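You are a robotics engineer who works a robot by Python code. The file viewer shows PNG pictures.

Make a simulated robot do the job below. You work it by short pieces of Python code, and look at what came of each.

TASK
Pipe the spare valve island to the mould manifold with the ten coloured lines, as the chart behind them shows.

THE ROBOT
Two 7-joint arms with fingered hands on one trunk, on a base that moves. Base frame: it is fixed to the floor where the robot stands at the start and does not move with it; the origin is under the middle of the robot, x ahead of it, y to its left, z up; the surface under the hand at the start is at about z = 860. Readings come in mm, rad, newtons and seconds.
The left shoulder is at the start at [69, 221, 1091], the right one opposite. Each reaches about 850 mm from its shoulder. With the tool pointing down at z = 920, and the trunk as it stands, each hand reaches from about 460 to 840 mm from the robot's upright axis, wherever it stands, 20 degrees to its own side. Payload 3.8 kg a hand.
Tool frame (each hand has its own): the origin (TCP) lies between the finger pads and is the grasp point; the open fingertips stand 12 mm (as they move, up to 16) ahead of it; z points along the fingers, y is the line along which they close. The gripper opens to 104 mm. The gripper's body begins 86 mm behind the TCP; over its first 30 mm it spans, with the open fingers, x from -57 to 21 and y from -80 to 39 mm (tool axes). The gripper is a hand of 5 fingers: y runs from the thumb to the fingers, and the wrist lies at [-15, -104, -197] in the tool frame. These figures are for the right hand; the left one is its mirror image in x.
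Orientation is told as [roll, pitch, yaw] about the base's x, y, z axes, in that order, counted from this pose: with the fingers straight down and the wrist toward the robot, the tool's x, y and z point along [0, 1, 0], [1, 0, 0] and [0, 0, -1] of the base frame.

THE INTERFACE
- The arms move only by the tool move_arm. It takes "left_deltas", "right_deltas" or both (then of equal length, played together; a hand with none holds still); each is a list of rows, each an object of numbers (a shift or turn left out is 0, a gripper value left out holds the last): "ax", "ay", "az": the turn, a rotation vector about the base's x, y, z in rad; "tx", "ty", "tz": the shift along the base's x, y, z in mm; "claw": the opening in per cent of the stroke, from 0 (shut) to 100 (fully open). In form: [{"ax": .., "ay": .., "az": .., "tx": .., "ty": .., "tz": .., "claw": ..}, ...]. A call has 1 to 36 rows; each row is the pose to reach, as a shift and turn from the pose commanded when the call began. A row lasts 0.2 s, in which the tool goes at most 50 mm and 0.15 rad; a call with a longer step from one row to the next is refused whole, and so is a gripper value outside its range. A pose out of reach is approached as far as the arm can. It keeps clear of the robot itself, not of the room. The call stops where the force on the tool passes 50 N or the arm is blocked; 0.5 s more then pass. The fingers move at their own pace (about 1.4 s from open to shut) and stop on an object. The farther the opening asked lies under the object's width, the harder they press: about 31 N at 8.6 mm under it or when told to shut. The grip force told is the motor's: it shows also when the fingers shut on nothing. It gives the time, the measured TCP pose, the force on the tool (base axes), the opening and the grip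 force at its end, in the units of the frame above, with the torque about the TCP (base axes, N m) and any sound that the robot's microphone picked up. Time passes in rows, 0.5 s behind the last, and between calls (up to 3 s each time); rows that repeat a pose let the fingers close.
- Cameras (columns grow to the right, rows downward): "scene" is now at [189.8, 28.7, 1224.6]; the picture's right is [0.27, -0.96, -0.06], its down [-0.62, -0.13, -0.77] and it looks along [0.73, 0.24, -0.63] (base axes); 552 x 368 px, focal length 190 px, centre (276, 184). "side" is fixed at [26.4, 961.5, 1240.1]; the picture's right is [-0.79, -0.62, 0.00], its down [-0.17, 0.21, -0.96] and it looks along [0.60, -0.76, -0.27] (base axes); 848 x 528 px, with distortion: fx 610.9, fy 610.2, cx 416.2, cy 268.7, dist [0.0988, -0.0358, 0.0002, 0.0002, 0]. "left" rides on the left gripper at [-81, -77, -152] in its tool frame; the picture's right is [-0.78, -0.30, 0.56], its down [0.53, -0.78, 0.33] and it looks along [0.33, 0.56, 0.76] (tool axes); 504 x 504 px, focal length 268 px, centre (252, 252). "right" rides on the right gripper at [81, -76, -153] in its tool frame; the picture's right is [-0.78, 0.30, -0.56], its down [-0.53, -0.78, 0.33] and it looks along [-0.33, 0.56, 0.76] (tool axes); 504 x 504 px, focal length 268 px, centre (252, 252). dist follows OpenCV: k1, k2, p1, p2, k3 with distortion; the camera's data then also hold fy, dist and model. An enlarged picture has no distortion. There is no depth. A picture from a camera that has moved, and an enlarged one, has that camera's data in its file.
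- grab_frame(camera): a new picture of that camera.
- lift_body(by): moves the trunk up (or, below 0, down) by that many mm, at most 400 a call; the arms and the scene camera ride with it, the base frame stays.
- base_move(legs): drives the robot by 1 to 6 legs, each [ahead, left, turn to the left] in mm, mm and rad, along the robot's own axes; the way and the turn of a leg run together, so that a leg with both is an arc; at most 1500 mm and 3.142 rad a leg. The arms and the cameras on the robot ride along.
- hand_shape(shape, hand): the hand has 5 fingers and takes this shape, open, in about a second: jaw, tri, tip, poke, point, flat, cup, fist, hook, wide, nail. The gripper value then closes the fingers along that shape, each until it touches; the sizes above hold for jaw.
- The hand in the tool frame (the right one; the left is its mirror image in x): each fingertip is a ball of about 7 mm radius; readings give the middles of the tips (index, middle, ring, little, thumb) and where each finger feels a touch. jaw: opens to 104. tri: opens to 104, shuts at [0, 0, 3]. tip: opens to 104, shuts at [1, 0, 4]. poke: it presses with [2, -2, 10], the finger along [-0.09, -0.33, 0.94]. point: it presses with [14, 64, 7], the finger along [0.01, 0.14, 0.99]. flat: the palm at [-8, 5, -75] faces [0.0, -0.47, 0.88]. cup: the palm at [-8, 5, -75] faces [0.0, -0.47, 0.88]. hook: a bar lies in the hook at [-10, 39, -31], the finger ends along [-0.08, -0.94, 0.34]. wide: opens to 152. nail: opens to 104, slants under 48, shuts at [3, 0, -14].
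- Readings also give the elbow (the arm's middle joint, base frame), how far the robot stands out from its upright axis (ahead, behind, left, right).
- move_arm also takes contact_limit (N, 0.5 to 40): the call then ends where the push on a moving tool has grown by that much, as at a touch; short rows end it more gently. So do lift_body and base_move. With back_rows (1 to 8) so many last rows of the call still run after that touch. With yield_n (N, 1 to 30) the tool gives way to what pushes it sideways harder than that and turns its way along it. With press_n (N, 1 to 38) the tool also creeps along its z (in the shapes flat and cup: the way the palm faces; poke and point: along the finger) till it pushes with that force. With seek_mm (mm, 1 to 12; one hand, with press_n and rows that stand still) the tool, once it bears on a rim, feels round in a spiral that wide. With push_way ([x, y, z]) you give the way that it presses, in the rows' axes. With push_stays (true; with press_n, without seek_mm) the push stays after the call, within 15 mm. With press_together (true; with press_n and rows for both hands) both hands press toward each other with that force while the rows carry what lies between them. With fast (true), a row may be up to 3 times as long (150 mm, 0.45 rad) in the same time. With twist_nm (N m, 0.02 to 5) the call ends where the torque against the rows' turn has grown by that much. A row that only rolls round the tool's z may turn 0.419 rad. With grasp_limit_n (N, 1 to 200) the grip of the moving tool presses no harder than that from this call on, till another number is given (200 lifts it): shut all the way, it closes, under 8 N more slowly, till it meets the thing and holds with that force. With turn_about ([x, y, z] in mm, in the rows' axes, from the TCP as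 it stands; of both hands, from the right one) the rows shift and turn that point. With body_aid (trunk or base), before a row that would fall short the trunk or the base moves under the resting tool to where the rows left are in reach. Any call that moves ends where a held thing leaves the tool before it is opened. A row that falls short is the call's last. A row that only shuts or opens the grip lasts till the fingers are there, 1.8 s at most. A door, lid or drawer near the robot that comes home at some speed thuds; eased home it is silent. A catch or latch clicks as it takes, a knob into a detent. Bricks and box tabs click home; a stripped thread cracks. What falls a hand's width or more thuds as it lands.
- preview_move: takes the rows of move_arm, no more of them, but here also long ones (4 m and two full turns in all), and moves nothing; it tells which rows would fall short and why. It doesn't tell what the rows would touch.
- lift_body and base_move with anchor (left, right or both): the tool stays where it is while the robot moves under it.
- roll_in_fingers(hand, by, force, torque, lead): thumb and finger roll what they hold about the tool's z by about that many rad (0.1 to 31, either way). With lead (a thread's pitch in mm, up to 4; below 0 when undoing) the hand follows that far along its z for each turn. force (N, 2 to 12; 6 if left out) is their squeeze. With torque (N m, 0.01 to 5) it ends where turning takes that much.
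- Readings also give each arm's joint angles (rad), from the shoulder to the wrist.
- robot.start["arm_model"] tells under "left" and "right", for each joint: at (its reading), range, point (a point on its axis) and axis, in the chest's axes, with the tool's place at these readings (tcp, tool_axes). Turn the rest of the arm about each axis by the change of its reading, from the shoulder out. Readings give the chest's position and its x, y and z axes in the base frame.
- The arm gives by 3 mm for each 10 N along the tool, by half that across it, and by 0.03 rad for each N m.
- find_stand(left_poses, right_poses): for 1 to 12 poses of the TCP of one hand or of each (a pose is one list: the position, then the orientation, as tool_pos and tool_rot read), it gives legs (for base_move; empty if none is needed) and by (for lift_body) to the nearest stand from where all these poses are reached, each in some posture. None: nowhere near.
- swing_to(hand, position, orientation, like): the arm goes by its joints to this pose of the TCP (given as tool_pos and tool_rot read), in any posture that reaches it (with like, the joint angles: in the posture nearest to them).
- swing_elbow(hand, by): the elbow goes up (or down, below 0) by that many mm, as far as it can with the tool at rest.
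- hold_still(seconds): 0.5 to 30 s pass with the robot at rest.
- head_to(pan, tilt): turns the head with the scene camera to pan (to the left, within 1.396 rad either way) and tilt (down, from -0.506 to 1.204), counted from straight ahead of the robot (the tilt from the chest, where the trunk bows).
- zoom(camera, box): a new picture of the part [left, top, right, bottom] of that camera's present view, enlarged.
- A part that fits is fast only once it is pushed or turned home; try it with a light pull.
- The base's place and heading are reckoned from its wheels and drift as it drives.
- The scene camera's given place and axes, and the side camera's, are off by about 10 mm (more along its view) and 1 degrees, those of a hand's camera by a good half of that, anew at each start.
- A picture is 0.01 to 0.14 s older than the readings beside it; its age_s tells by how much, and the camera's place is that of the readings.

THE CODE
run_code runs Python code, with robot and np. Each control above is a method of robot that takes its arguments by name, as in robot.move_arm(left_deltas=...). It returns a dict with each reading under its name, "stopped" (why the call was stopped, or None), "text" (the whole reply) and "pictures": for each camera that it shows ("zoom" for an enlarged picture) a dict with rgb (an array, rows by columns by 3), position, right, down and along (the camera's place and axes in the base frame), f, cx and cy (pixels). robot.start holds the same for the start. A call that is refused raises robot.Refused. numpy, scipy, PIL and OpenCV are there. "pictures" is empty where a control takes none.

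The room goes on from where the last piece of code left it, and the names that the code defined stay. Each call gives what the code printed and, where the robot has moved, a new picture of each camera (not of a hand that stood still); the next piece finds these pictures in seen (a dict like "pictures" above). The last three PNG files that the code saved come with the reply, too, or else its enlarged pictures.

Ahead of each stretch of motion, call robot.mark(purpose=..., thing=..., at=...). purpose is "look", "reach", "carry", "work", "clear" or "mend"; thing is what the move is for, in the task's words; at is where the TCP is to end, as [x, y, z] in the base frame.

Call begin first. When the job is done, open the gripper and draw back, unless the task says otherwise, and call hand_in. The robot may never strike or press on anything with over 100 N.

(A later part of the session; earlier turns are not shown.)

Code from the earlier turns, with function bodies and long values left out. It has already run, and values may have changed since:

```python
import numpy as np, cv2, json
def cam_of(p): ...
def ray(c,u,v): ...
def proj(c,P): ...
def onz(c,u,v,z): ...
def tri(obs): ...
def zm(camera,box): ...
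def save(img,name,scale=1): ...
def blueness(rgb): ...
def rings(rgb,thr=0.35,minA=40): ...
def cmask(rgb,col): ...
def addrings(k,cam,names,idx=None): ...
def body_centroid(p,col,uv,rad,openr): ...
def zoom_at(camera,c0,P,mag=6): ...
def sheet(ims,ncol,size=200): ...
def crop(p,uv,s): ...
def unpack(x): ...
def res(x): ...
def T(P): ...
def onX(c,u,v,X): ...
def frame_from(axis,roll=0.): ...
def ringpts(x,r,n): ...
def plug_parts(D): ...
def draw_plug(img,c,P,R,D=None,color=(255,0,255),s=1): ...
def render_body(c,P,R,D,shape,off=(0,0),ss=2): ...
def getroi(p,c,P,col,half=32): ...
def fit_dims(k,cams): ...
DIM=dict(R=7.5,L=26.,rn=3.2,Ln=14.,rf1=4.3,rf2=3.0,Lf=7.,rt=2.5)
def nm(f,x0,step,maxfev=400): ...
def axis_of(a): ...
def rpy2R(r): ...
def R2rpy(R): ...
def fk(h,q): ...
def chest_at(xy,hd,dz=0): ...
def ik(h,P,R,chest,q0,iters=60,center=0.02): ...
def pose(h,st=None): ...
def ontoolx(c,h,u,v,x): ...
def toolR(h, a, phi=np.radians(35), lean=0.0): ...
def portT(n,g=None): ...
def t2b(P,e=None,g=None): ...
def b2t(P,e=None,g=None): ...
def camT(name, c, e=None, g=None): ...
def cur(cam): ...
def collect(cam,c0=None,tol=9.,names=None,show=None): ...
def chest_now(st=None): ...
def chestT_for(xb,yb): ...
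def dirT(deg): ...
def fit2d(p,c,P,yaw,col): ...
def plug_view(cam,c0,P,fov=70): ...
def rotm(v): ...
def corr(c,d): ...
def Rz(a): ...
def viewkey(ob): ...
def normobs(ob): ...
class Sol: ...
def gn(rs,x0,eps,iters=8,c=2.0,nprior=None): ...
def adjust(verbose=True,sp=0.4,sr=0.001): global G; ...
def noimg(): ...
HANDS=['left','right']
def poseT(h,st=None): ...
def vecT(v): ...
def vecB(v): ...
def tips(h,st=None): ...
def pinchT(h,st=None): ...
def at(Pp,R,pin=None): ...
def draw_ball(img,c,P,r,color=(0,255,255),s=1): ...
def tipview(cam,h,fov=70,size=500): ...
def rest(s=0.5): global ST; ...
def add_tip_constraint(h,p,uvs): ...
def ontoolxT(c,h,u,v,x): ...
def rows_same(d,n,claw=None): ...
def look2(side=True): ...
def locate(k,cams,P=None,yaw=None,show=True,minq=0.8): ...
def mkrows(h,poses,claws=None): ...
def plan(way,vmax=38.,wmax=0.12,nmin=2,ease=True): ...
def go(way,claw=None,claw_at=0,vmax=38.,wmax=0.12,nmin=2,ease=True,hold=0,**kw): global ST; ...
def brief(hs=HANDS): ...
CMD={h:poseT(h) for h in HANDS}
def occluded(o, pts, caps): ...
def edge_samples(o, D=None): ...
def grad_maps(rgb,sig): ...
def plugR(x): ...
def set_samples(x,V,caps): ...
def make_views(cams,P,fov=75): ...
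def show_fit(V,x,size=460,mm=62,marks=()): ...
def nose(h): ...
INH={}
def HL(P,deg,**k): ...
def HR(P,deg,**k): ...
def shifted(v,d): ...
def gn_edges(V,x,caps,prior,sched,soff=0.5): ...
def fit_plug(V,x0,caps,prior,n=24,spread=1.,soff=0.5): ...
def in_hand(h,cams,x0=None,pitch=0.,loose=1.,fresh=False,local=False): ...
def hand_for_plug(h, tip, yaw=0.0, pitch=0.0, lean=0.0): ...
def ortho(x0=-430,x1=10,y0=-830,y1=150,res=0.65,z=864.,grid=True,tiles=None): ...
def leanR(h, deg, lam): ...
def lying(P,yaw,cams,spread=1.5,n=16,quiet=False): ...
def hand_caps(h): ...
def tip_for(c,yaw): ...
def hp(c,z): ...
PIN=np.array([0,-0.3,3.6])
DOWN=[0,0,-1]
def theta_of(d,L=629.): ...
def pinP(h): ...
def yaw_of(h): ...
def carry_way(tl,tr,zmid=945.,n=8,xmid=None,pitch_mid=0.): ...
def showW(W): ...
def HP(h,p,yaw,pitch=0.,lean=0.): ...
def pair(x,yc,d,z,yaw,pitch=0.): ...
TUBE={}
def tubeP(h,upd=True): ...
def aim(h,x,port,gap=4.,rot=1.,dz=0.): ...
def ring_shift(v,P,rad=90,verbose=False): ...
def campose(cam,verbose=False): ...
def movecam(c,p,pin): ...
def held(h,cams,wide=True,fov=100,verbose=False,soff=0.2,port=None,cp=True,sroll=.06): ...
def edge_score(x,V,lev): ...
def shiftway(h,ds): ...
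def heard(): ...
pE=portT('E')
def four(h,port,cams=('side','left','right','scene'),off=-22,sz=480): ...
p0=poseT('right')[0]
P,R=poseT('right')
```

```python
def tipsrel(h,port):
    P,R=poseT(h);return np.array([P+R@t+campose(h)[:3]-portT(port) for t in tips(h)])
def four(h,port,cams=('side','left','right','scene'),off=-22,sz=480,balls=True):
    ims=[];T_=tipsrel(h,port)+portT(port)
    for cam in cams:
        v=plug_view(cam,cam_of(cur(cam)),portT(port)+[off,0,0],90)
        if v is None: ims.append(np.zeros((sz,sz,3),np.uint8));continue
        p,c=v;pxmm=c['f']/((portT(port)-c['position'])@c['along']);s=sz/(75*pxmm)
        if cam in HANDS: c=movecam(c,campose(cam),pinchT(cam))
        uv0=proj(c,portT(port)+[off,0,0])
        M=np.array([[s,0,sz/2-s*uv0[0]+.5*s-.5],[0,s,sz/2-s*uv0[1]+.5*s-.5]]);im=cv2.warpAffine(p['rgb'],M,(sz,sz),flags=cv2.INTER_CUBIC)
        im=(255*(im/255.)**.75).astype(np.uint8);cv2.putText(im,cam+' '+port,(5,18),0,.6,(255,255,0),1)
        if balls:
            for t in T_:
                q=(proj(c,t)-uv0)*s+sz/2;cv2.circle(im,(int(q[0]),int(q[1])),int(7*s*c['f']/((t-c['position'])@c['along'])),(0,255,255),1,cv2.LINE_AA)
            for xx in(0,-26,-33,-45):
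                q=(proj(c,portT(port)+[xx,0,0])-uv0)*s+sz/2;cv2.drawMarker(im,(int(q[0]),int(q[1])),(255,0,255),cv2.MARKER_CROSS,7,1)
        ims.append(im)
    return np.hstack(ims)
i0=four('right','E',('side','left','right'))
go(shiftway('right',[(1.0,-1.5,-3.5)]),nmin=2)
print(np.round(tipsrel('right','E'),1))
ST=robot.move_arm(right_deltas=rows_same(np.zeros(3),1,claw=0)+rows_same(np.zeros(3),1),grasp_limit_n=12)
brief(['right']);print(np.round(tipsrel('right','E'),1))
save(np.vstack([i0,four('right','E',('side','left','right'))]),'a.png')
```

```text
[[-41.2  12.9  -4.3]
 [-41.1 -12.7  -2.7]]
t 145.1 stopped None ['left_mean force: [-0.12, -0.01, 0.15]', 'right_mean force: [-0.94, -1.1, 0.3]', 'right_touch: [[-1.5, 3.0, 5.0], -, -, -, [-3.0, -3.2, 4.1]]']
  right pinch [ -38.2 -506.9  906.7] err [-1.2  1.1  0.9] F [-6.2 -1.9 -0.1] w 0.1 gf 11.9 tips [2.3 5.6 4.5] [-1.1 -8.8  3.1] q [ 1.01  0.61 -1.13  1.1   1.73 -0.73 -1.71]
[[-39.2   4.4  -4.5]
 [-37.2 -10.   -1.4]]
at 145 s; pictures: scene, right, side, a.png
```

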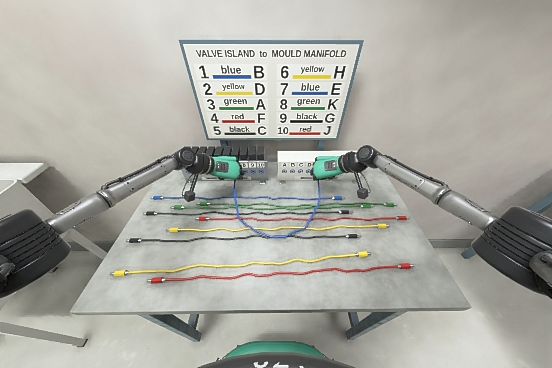

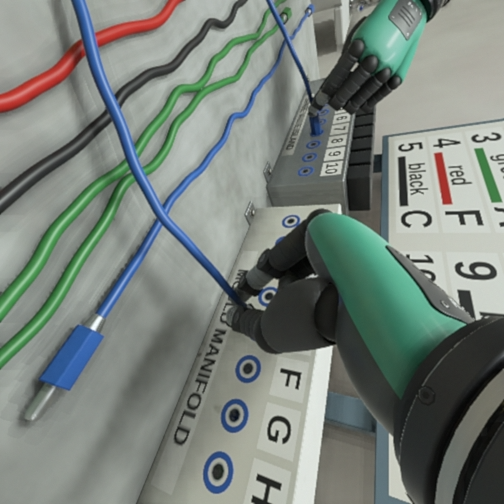

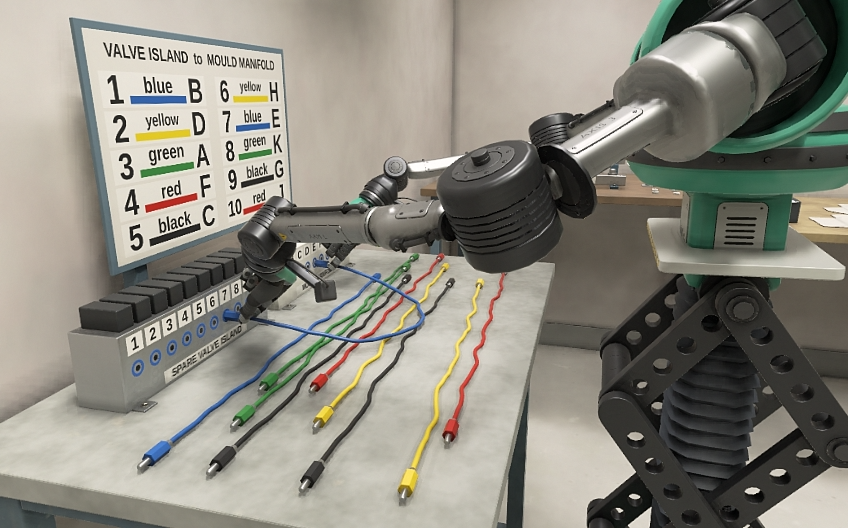

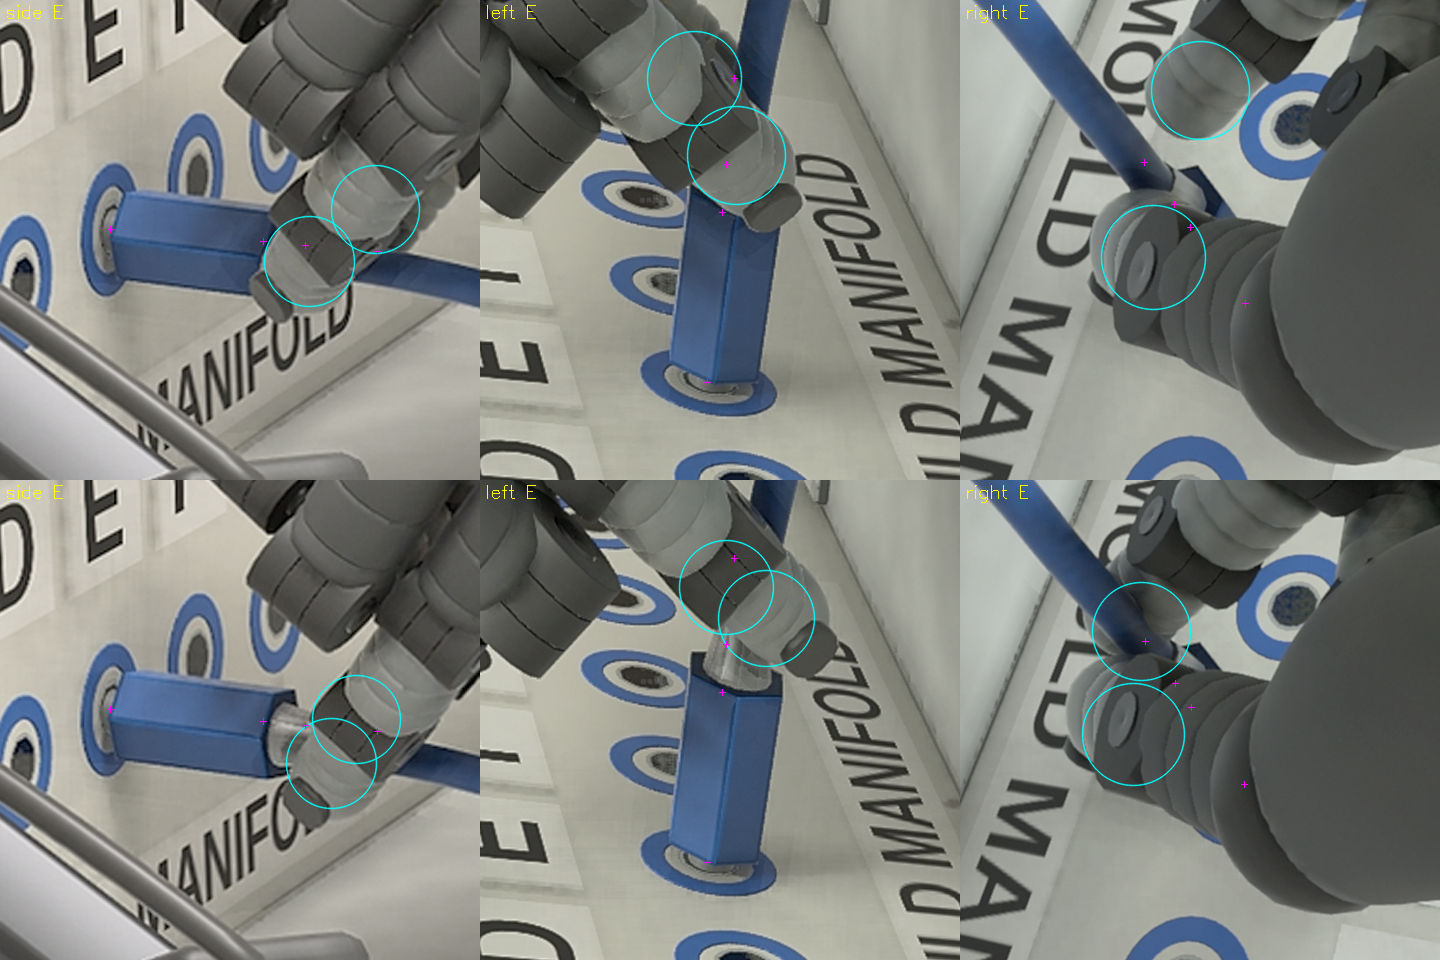

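```python
def Fm(h):
    k=h+'_mean force'
    return vecT(ST[k] if k in ST and ST[k] is not None else ST[h+'_wrist_force'])
robot.mark(purpose='work',thing='blue plug into port E',at=t2b(HR(pE+[-32,0.5,-1],0)[0]).tolist())
go(shiftway('right',[(10,0,1.2)]),vmax=3.5,ease=False,hold=2,grasp_limit_n=30)
brief(['right']);print('F',np.round(Fm('right'),1),heard());print(np.round(tipsrel('right','E'),1))
save(four('right','E',('side','left','right')),'a.png')
```

```text
t 146.3 stopped None ['left_mean force: [-0.45, 0.19, -0.13]', 'right_mean force: [-10.76, -6.25, -0.52]', 'right_touch: [[-1.4, 2.6, 1.6], -, -, -, [-3.2, -1.9, 1.7]]', 'heard: snap']
  right pinch [ -33.4 -507.8  905.4] err [-6.4  0.2 -1.5] F [-12.5  -1.2  -0.2] w 0.1 gf 30.2 tips [0.8 3.6 3.5] [-0.3 -7.4  3.3] q [ 1.02  0.58 -1.12  1.04  1.74 -0.75 -1.74]
F [-12.4  -1.4  -0.5] ['heard: snap']
[[-36.9   4.   -3.8]
 [-36.   -7.   -3. ]]
at 146 s; pictures: scene, right, side, a.png
```

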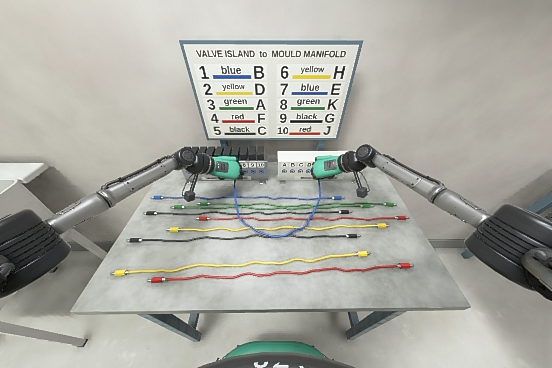

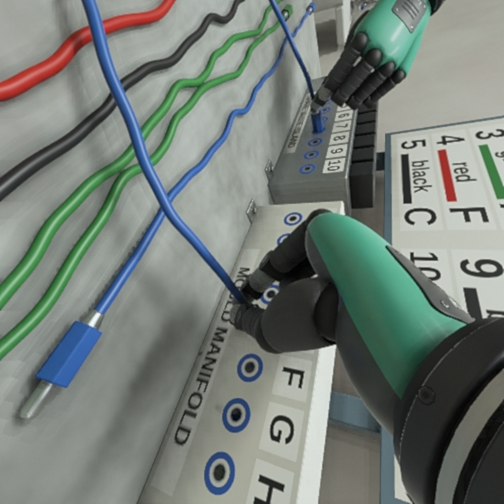

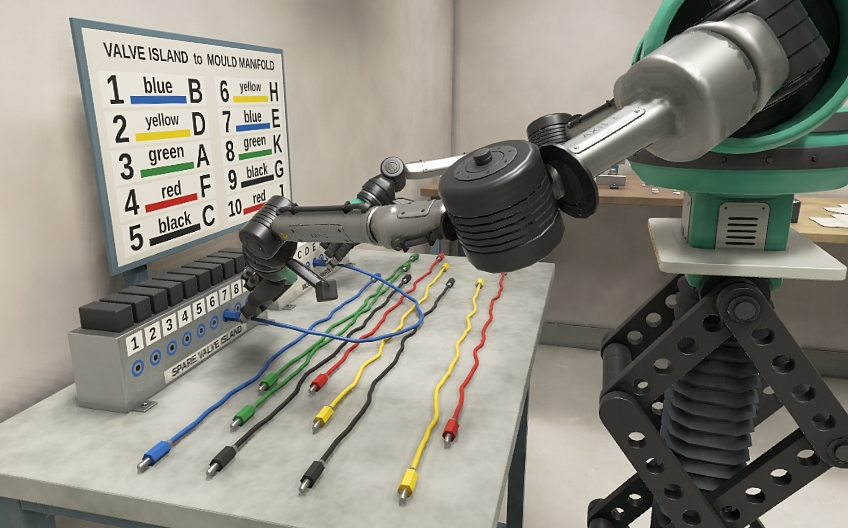

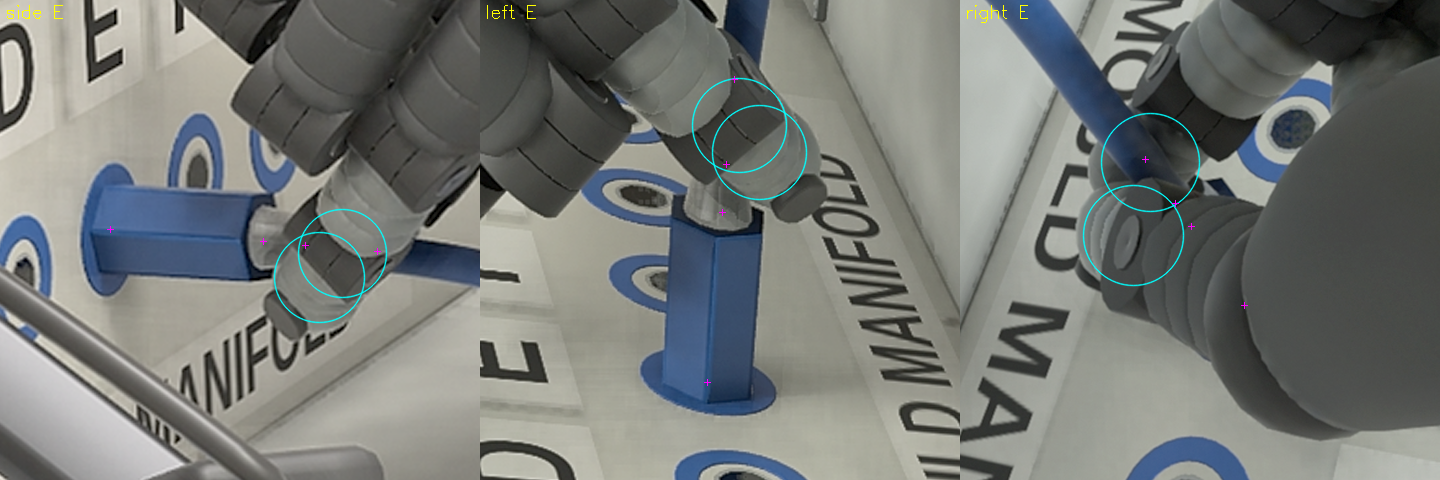

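```python
robot.mark(purpose='work',thing='light pull on the blue plug in port E',at=t2b(CMD['right'][0]+[-11,0,0]).tolist())
go(shiftway('right',[(-11,0.5,0)]),vmax=5,hold=2)
brief(['right']);print('F',np.round(Fm('right'),1),heard());print(np.round(tipsrel('right','E'),1))
save(four('right','E',('side','left','right'),balls=False),'a.png')
```

```text
t 147.6 stopped None ['left_mean force: [0.33, 0.53, -0.18]', 'right_mean force: [5.96, 0.03, -1.18]', 'right_touch: [[-2.8, 1.5, 2.8], -, -, -, [-3.0, -1.2, 0.4]]']
  right pinch [ -35.5 -507.8  906.2] err [ 2.5 -0.3 -0.8] F [ 5.8 -2.3 -1. ] w 0.1 gf 29.8 tips [0.8 3.6 3.5] [-1.7 -7.   3.1] q [ 1.03  0.62 -1.17  1.1   1.75 -0.71 -1.7 ]
F [ 5.5 -2.4 -1.2] []
[[-38.    2.6  -5. ]
 [-36.2  -8.   -3.3]]
at 148 s; pictures: scene, side, a.png
```

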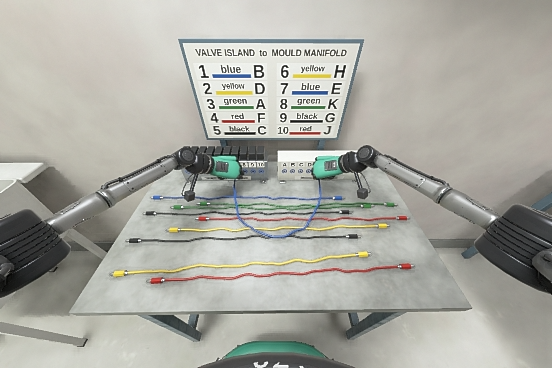

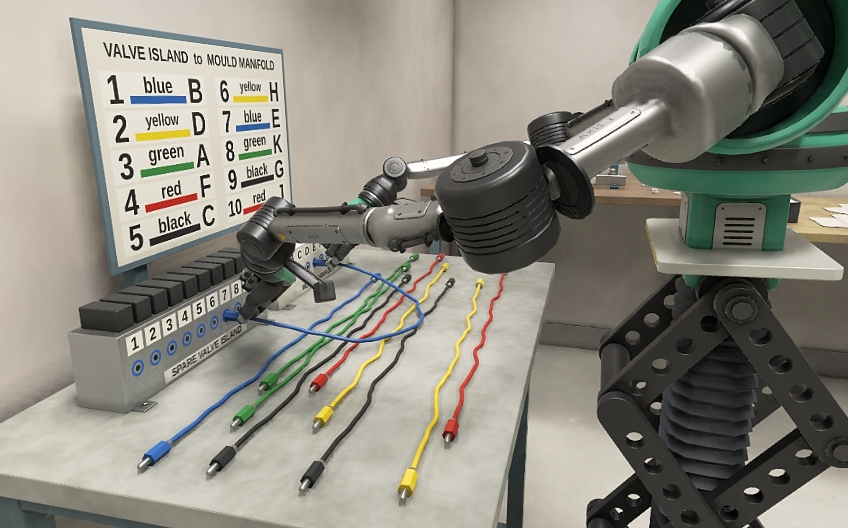

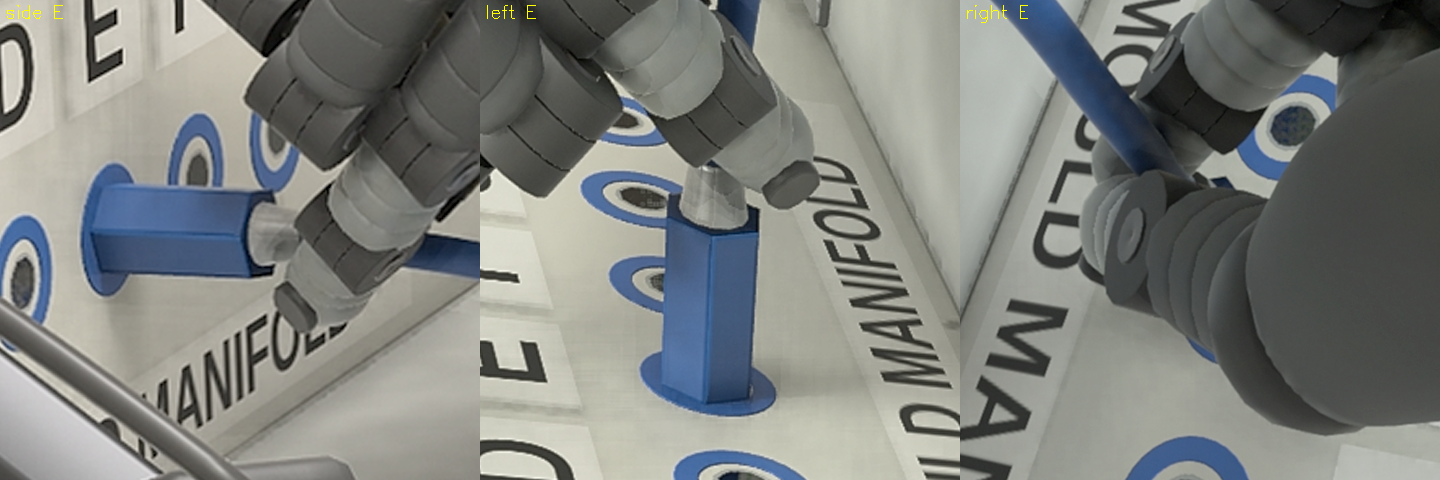

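```python
DIM['rn']=3.4;DIM['rtip']=2.3
END={(1,'L'):(-96,96,90),(1,'R'):(-101,-580,-90),(2,'L'):(-128,-84,90),(2,'R'):(-138.4,-756.6,-97),(3,'L'):(-144,3,90),(3,'R'):(-144,-668,-90),(4,'L'):(-171,87,90),(4,'R'):(-171,-583,-90),(5,'L'):(-193,-98,90),(5,'R'):(-197,-770,-90),(6,'L'):(-236,-18,90),(6,'R'):(-227,-690,-90),(7,'L'):(-274,88,90),(7,'R'):(-265,-582,-90),(8,'L'):(-370,77,90),(8,'R'):(-323,-593,-90),(9,'L'):(-388,-29,90),(9,'R'):(-358,-701,-90)}
def measure(i,camsL=('scene','side'),camsR=('scene','right'),spread=2.5,n=24,ends='LR'):
    ims=[]
    for e,cams in(('L',camsL),('R',camsR)):
        if e not in ends: continue
        a=END[i,e];x,V=lying(a[:2],np.radians(a[2]),list(cams),spread=spread,n=n);END[i,e]=(x[0],x[1],np.degrees(x[3]));ims.append(show_fit(V,x,size=350,mm=80))
    return np.hstack(ims)
save(measure(4),'a.png')
save(ortho(),'b.png')
```

```text
lying [-170.9   88.4  867.1] [90.1 -0.4  0.3] 93 [-0.1 -0.  -0.1 -0.4]
lying [-170.6 -585.1  866.9] [-91.    0.4  -2.4] 28 [ 0.  -0.1]
at 148 s; pictures: a.png, b.png
```

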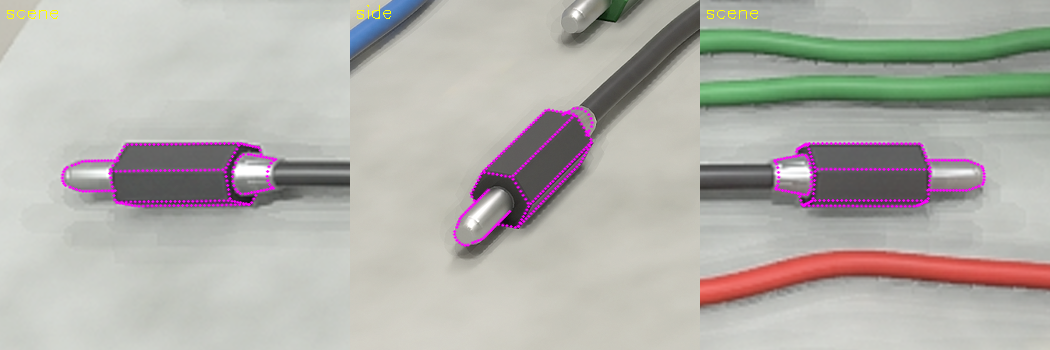

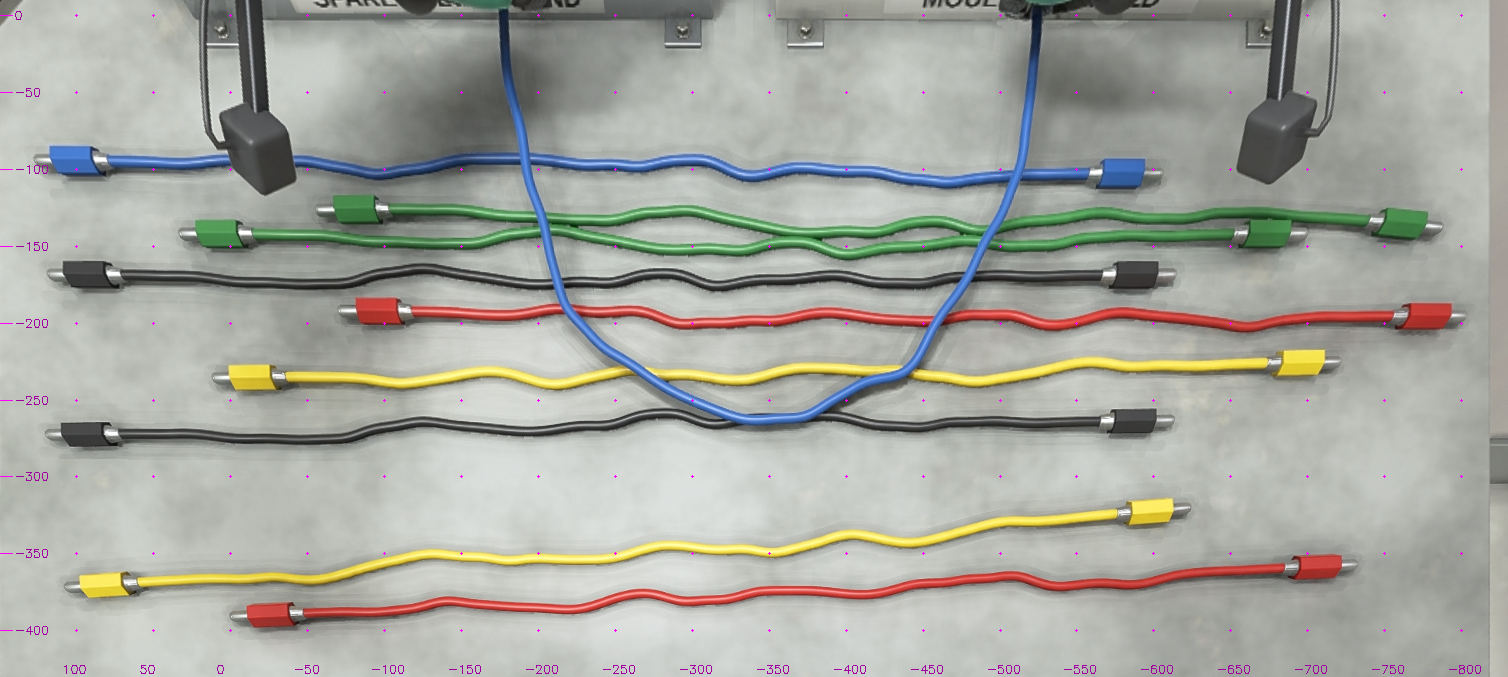

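```python
SIDE={'left':'L','right':'R'};BACK=20.5
def pickpt(i,h,z):
    e=END[i,SIDE[h]];p=np.array([e[0],e[1],z])-dirT(e[2])*BACK;return p,e[2]
def reach_way(i,relax=None,zup=948.,zend=873.,off=None):
    W={}
    for h in HANDS:
        P,R=CMD[h];p0=P+R@PIN;p,yw=pickpt(i,h,zend)
        if off and h in off: p=p+np.array(off[h],float)
        r=np.zeros(3) if not relax or h not in relax else np.array(relax[h],float)
        w=[(P+r+[0,0,.01],R),HP(h,[p0[0]-8,p0[1],zup-10],0)]
        mid=.5*(p0+p);mid[2]=zup;mid[0]=min(mid[0],-85)
        w+=[HP(h,mid,yw*.5),HP(h,[p[0],p[1],zend+30],yw),HP(h,p,yw)];W[h]=w
    return W
W=reach_way(4,relax={'right':(3,0,0.5)})
robot.mark(purpose='clear',thing='blue line at 7 and E',at=t2b(W['right'][1][0]).tolist())
go({h:W[h][:1] for h in W},claw={'left':10,'right':10},nmin=2,grasp_limit_n=6)
brief()
robot.mark(purpose='reach',thing='black line for 5 and C',at=t2b(W['left'][-1][0]).tolist())
go({h:W[h][1:] for h in W},vmax=[16,40,40,12],wmax=0.13)
INH.clear();TUBE.clear()
brief()
def atpick(i):
    ims=[];out={}
    for h in HANDS:
        e=END[i,SIDE[h]];cams=[h,'scene']+(['side'] if h=='left' else [])
        x,V=lying(e[:2],np.radians(e[2]),cams,spread=1.5,n=10);END[i,SIDE[h]]=(x[0],x[1],np.degrees(x[3]))
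        P,R=poseT(h);ims.append(show_fit(V,x,size=300,mm=80,marks=[P+R@t for t in tips(h)]))
        p,_=pickpt(i,h,0);d=p-(P+R@PIN);out[h]=d[:2];print(h,'to go',np.round(d[:2],1),'z',round((P+R@PIN)[2],1))
    save(np.hstack(ims),'a.png');return out
D=atpick(4)
```

```text
t 148.5 stopped None []
  left pinch [ -38.  -190.5  912.2] err [-0.6 -0.8  0.1] F [-0.4 -0.7  0.5] w 10.7 gf 0.1 tips [-0.6 12.8  2.8] [ -0.2 -12.9   2.4] q [ 0.98  0.67 -1.13  1.19  1.71 -0.67 -1.71]
  right pinch [ -35.9 -503.6  909.6] err [-0.9  4.   2.1] F [-0.  -0.3  0.1] w 11.2 gf 0.1 tips [-0.7 13.6  3.6] [ -0.5 -14.7   2.6] q [ 1.04  0.61 -1.16  1.09  1.75 -0.72 -1.71]
t 153.2 stopped None []
  left pinch [-172.7   67.4  873.3] err [-1.8 -0.5  0.4] F [0.3 1.  0.1] w 10.7 gf 0.0 tips [-0.6 12.8  2.8] [ -0.2 -12.9   2.4] q [ 0.67  1.07 -1.08  1.71  0.2  -1.16  0.74]
  right pinch [-171.6 -561.8  873. ] err [-1.3  2.8  0.1] F [-0.7  0.5  0.2] w 10.6 gf 0.0 tips [ 0.6 12.5  4.2] [ -1.1 -13.1   3.1] q [ 0.78  0.61 -1.2   1.66  0.05 -1.53  0.8 ]
lying [-170.2   88.1  867.3] [90.8 -0.5 -0.3] 71 [-0.7 -0.1  0.   0.   0.4 -0. ]
left to go [2.8 0.2] z 873.3
lying [-171.3 -582.2  867. ] [-92.2  -0.2  -0.2] 11 [ 0.2  0.2 -0.2 -0.1]
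right to go [1.1 0.1] z 873.0
at 153 s; pictures: scene, right, left, side, a.png
```

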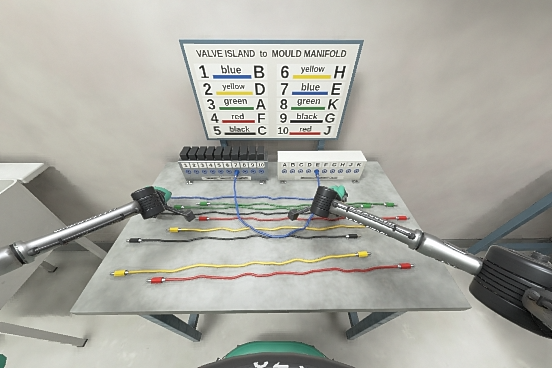

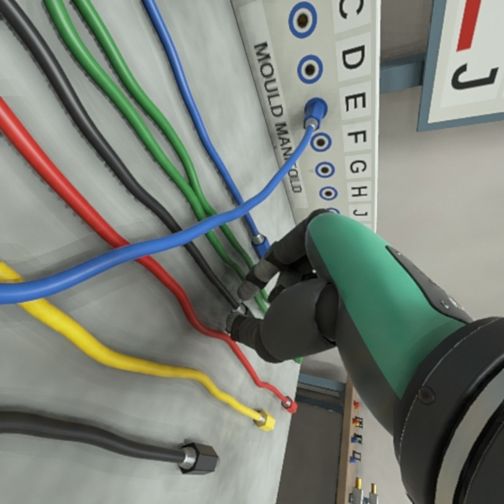

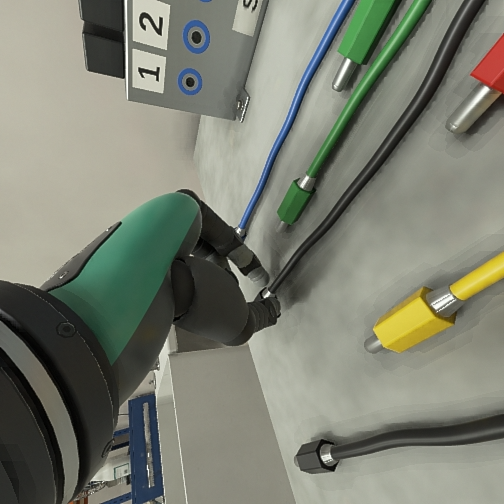

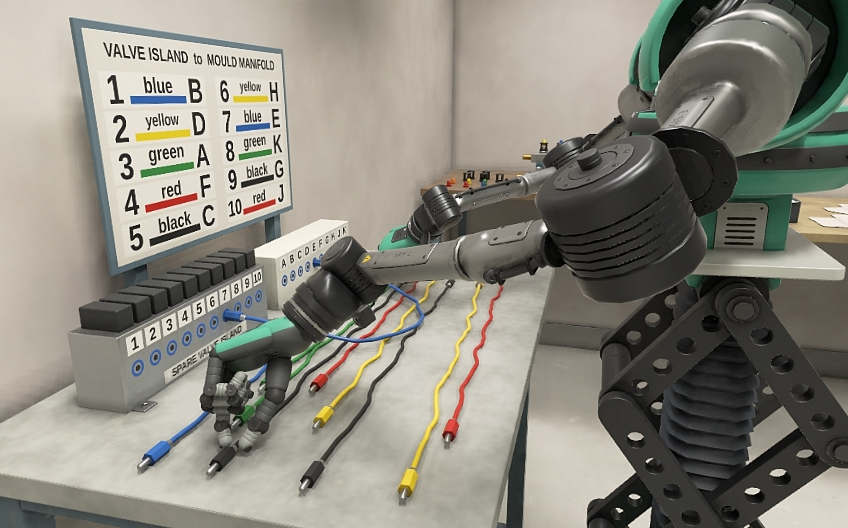

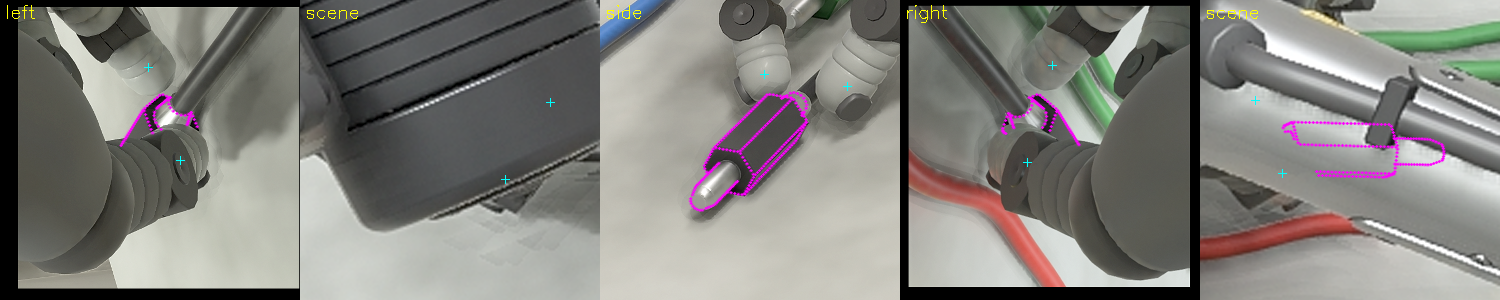

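```python
def pinch(D,lim=9,press=3.5,hs=HANDS):
    global ST
    a={h+'_deltas':rows_same(np.r_[D[h],-2.],3)+rows_same(np.r_[D[h],-2.],2,claw=0) for h in hs}
    ST=robot.move_arm(**a,press_n=press,push_way=DOWN,grasp_limit_n=lim)
    for h in hs: CMD[h]=poseT(h)
    brief(hs)
def ownviews():
    return np.hstack([tipview(h,h,60,460)[2] for h in HANDS])
pinch({'left':np.array([2.3,0]),'right':np.array([1.0,-1.2])})
i0=ownviews()
robot.mark(purpose='carry',thing='black line to ports 5 and C',at=t2b(HL(portT('5')+[-62,0,2.5],0)[0]).tolist())
go({h:[(CMD[h][0]+[0,0,16],CMD[h][1])] for h in HANDS},vmax=7)
brief()
save(np.vstack([i0,ownviews()]),'a.png',.8)
```

```text
t 155.4 stopped None ['left_mean force: [0.79, 0.4, 3.38]', 'left_touch: [[-0.9, 6.7, 9.9], -, -, -, [-0.2, -3.9, 5.8]]', 'right_mean force: [0.53, 0.35, 3.56]', 'right_touch: [[2.5, 7.7, 9.0], -, -, -, [-0.5, -3.0, 5.0]]']
  left pinch [-168.5   64.8  869. ] err [0. 0. 0.] F [0.2 0.1 4.5] w 0.0 gf 8.7 tips [-0.6  7.8  5. ] [ -0.2 -10.5   3.6] q [ 0.67  1.06 -1.08  1.7   0.19 -1.15  0.74]
  right pinch [-170.  -565.   870.3] err [0. 0. 0.] F [0.2 0.5 5.1] w 0.1 gf 9.0 tips [0.9 9.  3.5] [ 0.6 -7.9  3.4] q [ 0.78  0.61 -1.2   1.65  0.04 -1.52  0.8 ]
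t 156.6 stopped None ['left_touch: [[-1.2, 2.0, 7.5], -, -, -, [-1.4, -4.5, 7.3]]', 'right_touch: [[1.1, 4.3, 6.0], -, -, -, [0.6, -2.9, 6.3]]']
  left pinch [-169.4   66.7  884.6] err [-0.8  1.9 -0.4] F [-0.7  0.1 -0.5] w 0.0 gf 4.4 tips [-2.1  7.2  5. ] [ -1.2 -10.2   3.2] q [ 0.68  1.08 -1.06  1.73  0.22 -1.18  0.72]
  right pinch [-169.6 -563.5  883.2] err [ 0.3  1.5 -3.1] F [-0.4  1.1 -0.4] w 0.1 gf 3.4 tips [0.8 8.9 5. ] [ 0.2 -9.3  4.7] q [ 0.78  0.62 -1.19  1.68  0.06 -1.55  0.78]
at 157 s; pictures: scene, right, left, side, a.png
```

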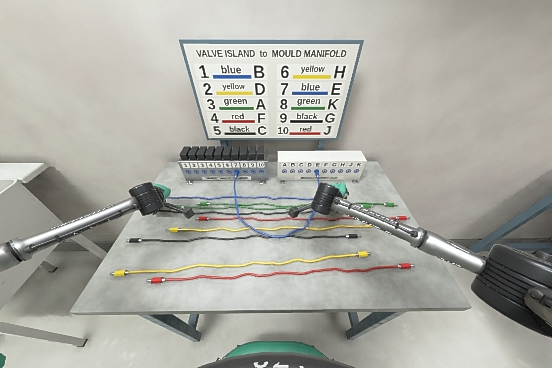

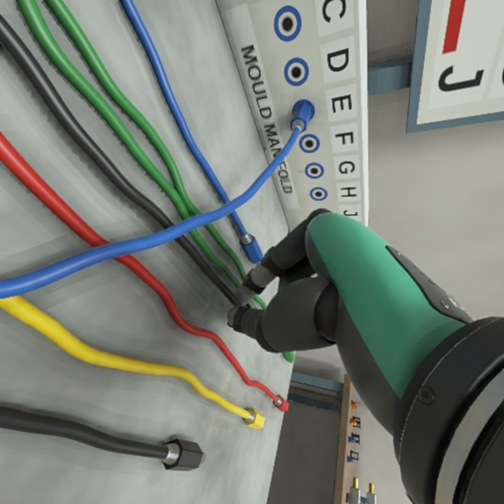

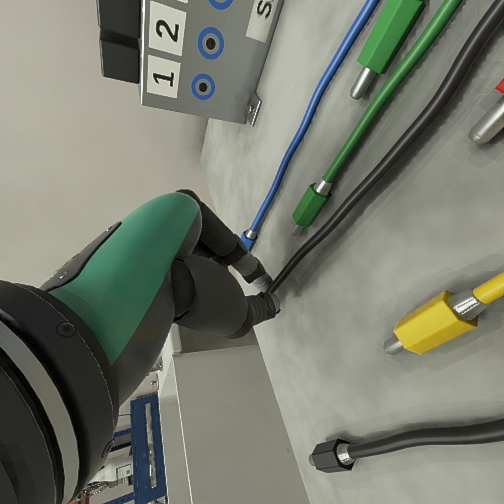

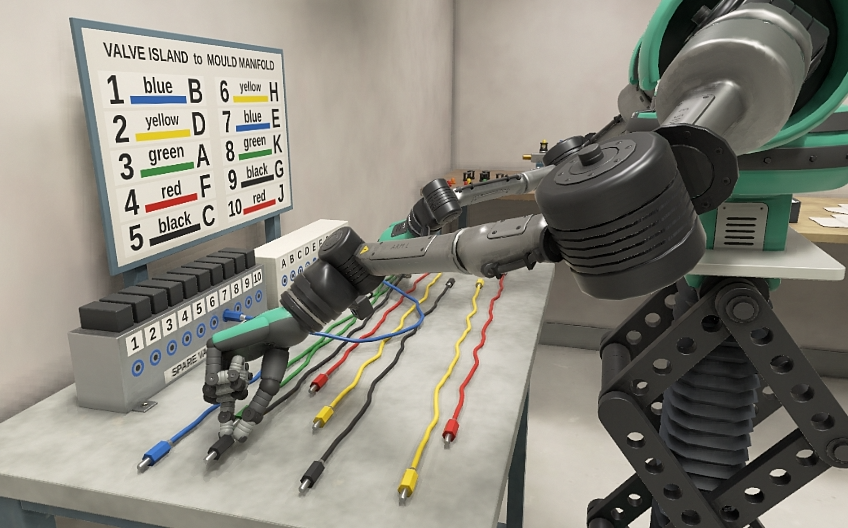

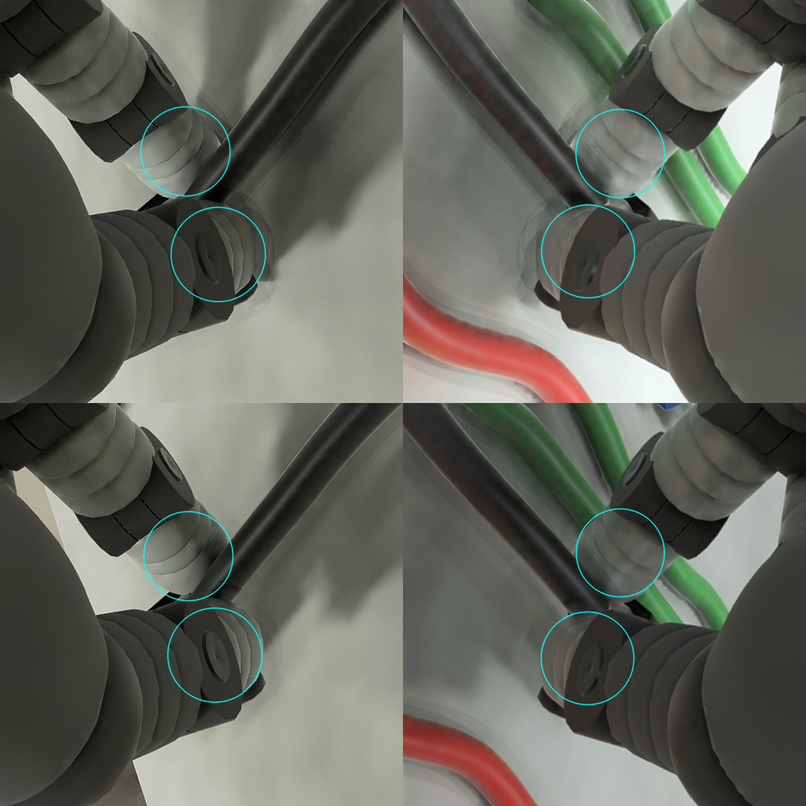

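```python
print([np.round(j['range'],2).tolist() for j in robot.start['arm_model']['right']['joints']] if 'joints' in robot.start['arm_model']['right'] else robot.start['arm_model']['right'])
def carry2(pv,pm,xout=-325.,gap=62.,draw=True):
    a,b=pinP('left'),pinP('right');ya,yb=yaw_of('left'),yaw_of('right')
    tl=portT(pv)+[-gap,0,3.5];tr=portT(pm)+[-gap,0,3.5];d0=np.linalg.norm((a-b)[:2]);d1=tl[1]-tr[1];y0=(a[1]+b[1])/2;y1=(tl[1]+tr[1])/2;dy=y1-y0
    ws=[]
    if draw:
        s=np.array([0,4.,0]);xa=min(.12*(xout-a[0]),0)
        ws.append((HP('left',[a[0]+xa,a[1]-4,925],ya-2),HP('right',[b[0]+xa,b[1]+4,925],yb+2)))
        ws.append(pair(xout+25,y0+.2*dy,d0-14,950,80))
    ws+=[pair(xout,y0+.42*dy,590,985,66,4),pair(xout*.5-100,y0+.7*dy,590-.35*(590-d1),990,42,10),pair(-170,y0+.92*dy,590-.78*(590-d1),970,18,8),pair(-90,y1,d1+5,944,3,2)]
    return {'left':[w[0] for w in ws]+[HP('left',tl,0)],'right':[w[1] for w in ws]+[HP('right',tr,0)]}
def check(W,vmax,wmax=.11):
    pl=plan(W,vmax,wmax,2,True);print(len(pl['left']),'rows')
    r=robot.preview_move(**{h+'_deltas':mkrows(h,pl[h]) for h in pl});print(r['text'].split('left fingertips')[0][:700])
W=carry2('5','C');showW(W)
VC=[20,30,30,32,32,28,14]
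check(W,VC)
```

```text
{'at': [2.15129, 0.39427, -1.09153, 1.60972, -1.82527, 1.94098, -2.03505], 'range': [[-1.15192, 2.96706], [-0.40143, 2.56563], [-2.56563, 2.56563], [0.03491, 2.51327], [-2.86234, 2.86234], [-2.00713, 2.00713], [-3.00197, 3.00197]], 'point': [[39.7, -152.2, 0.2], [39.7, -221.2, 0.2], [107.3, -254.8, 44.6], [266.0, -309.1, 165.1], [289.1, -232.1, 238.7], [289.5, -46.2, 361.9], [331.0, -46.2, 325.7]], 'axis': [[0.0, -1.0, -0.0001], [0.5487, 0.0001, -0.836], [0.7719, -0.3842, 0.5066], [-0.6349, -0.4258, 0.6446], [0.0019, 0.8335, 0.5525], [-0.5879, 0.4479, -0.6737], [0.7535, 0.0001, -0.6575]], 'slides': [False, False, False, False, False, False, False], 'tcp': [432.4, -31.2, 190.4], 'tool_axes': [[0.0, 1.0, 0.0001], [0.9785, 0.0, 0.2061], [0.2061, 0.0001, -0.9785]]}
left [([-187.0, 61.0, 925.0], 87), ([-300.0, 51.0, 950.0], 80), ([-325.0, 30.0, 985.0], 66), ([-262.0, -28.0, 990.0], 42), ([-170.0, -95.0, 970.0], 17), ([-90.0, -125.0, 944.0], 3), ([-62.0, -128.0, 914.0], 0)]
right [([-189.0, -561.0, 925.0], -88), ([-300.0, -565.0, 950.0], -80), ([-325.0, -560.0, 985.0], -66), ([-262.0, -522.0, 990.0], -42), ([-170.0, -471.0, 970.0], -17), ([-90.0, -446.0, 944.0], -3), ([-62.0, -443.0, 914.0], 0)]
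24 rows
left hand would fall short: row 9, 10, 11 (row 9: joint 4 at its end (1 is at the shoulder); short by 7.0 mm and 0.035 rad; another posture of the arm reaches the last pose; with body_aid the robot looks for a place from which the rows are in reach)
right hand would fall short: row 9, 10, 11 (row 9: joint 4 at its end (1 is at the shoulder); short by 5.0 mm and 0.035 rad; another posture of the arm reaches the last pose; with body_aid the robot looks for a place from which the rows are in reach)
at 157 s; pictures: scene, side
```

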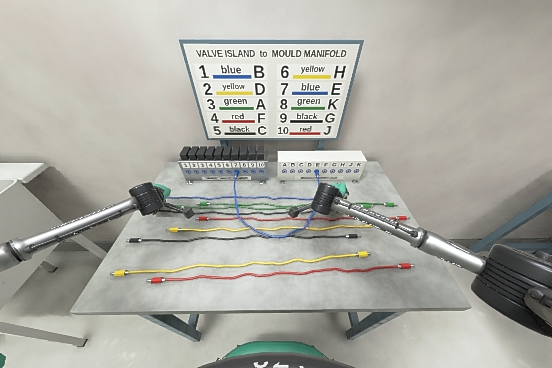

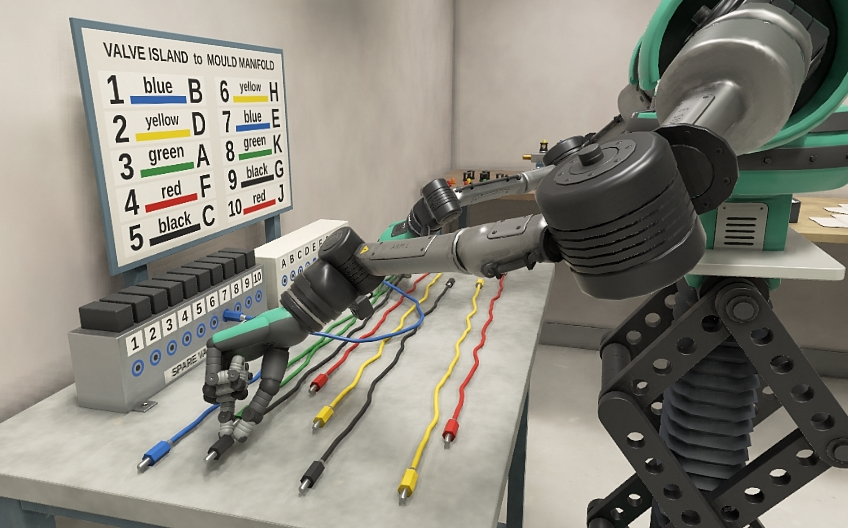

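```python
def carry2(pv,pm,xout=-318.,gap=62.,draw=True):
    a,b=pinP('left'),pinP('right');ya,yb=yaw_of('left'),yaw_of('right')
    tl=portT(pv)+[-gap,0,3.5];tr=portT(pm)+[-gap,0,3.5];d0=np.linalg.norm((a-b)[:2]);d1=tl[1]-tr[1];y0=(a[1]+b[1])/2;y1=(tl[1]+tr[1])/2;dy=y1-y0
    ws=[]
    if draw:
        xa=min(.12*(xout-a[0]),0)
        ws.append((HP('left',[a[0]+xa,a[1]-4,922],ya-1),HP('right',[b[0]+xa,b[1]+4,922],yb+1)))
        ws.append(pair(xout+22,y0+.2*dy,d0-13,942,84))
    ws+=[pair(xout,y0+.42*dy,594,965,76,0),pair(xout*.5-85,y0+.7*dy,590-.35*(590-d1),982,46,8),pair(-160,y0+.92*dy,590-.78*(590-d1),968,19,7),pair(-90,y1,d1+5,944,3,2)]
    return {'left':[w[0] for w in ws]+[HP('left',tl,0)],'right':[w[1] for w in ws]+[HP('right',tr,0)]}
W=carry2('5','C');check(W,VC)
```

```text
24 rows
every row is in reach
at 157 s; pictures: scene, side
```

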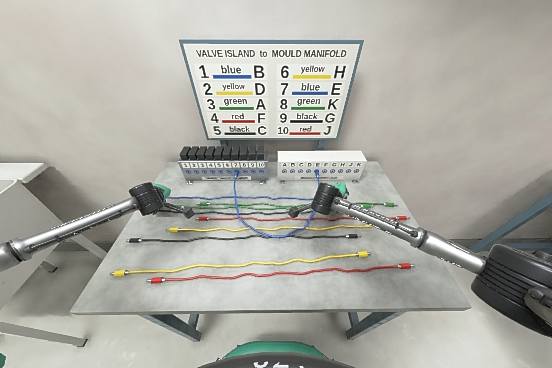

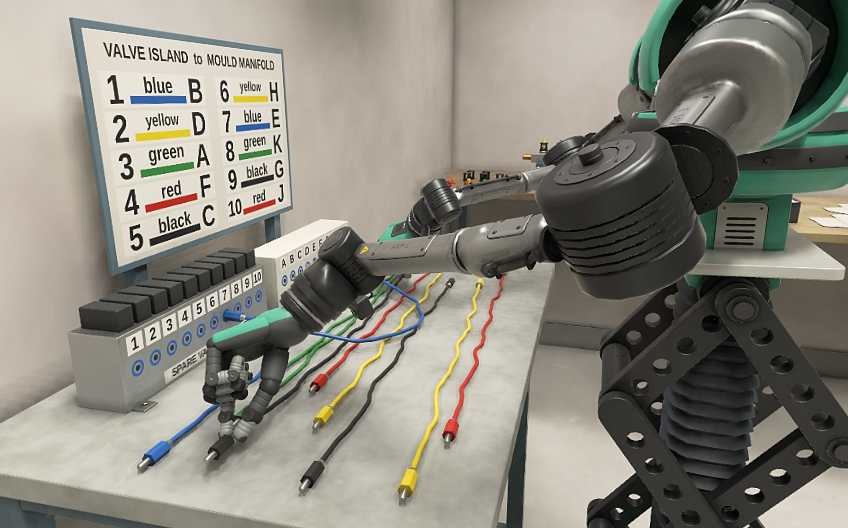

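```python
go({h:W[h][:3] for h in W},vmax=VC[:3],wmax=.11)
brief()
p=zm('scene',[130,140,410,327]);save(p['rgb'],'a.png',2)
```

```text
t 159.0 stopped None ['left_touch: [[-0.1, 2.5, 7.1], -, -, -, [-0.9, -4.1, 6.7]]', 'right_touch: [[0.5, 4.7, 6.6], -, -, -, [-0.6, -3.5, 5.3]]']
  left pinch [-319.1   33.6  962.8] err [-1.1  1.6 -2.2] F [-0.   0.4 -0.6] w 0.0 gf 4.1 tips [-2.2  7.8  4.5] [ -1.2 -10.2   3.2] q [ 0.51  1.68 -1.07  2.47  0.19 -1.12  0.91]
  right pinch [-319.  -559.6  960.6] err [-1.   2.5 -4.3] F [-0.4  0.3  0.1] w 0.1 gf 4.0 tips [ 1.3 10.   5.1] [-0.3 -8.2  3. ] q [ 0.67  1.02 -1.2   2.44  0.08 -1.71  0.76]
at 159 s; pictures: scene, right, left, side, a.png
```

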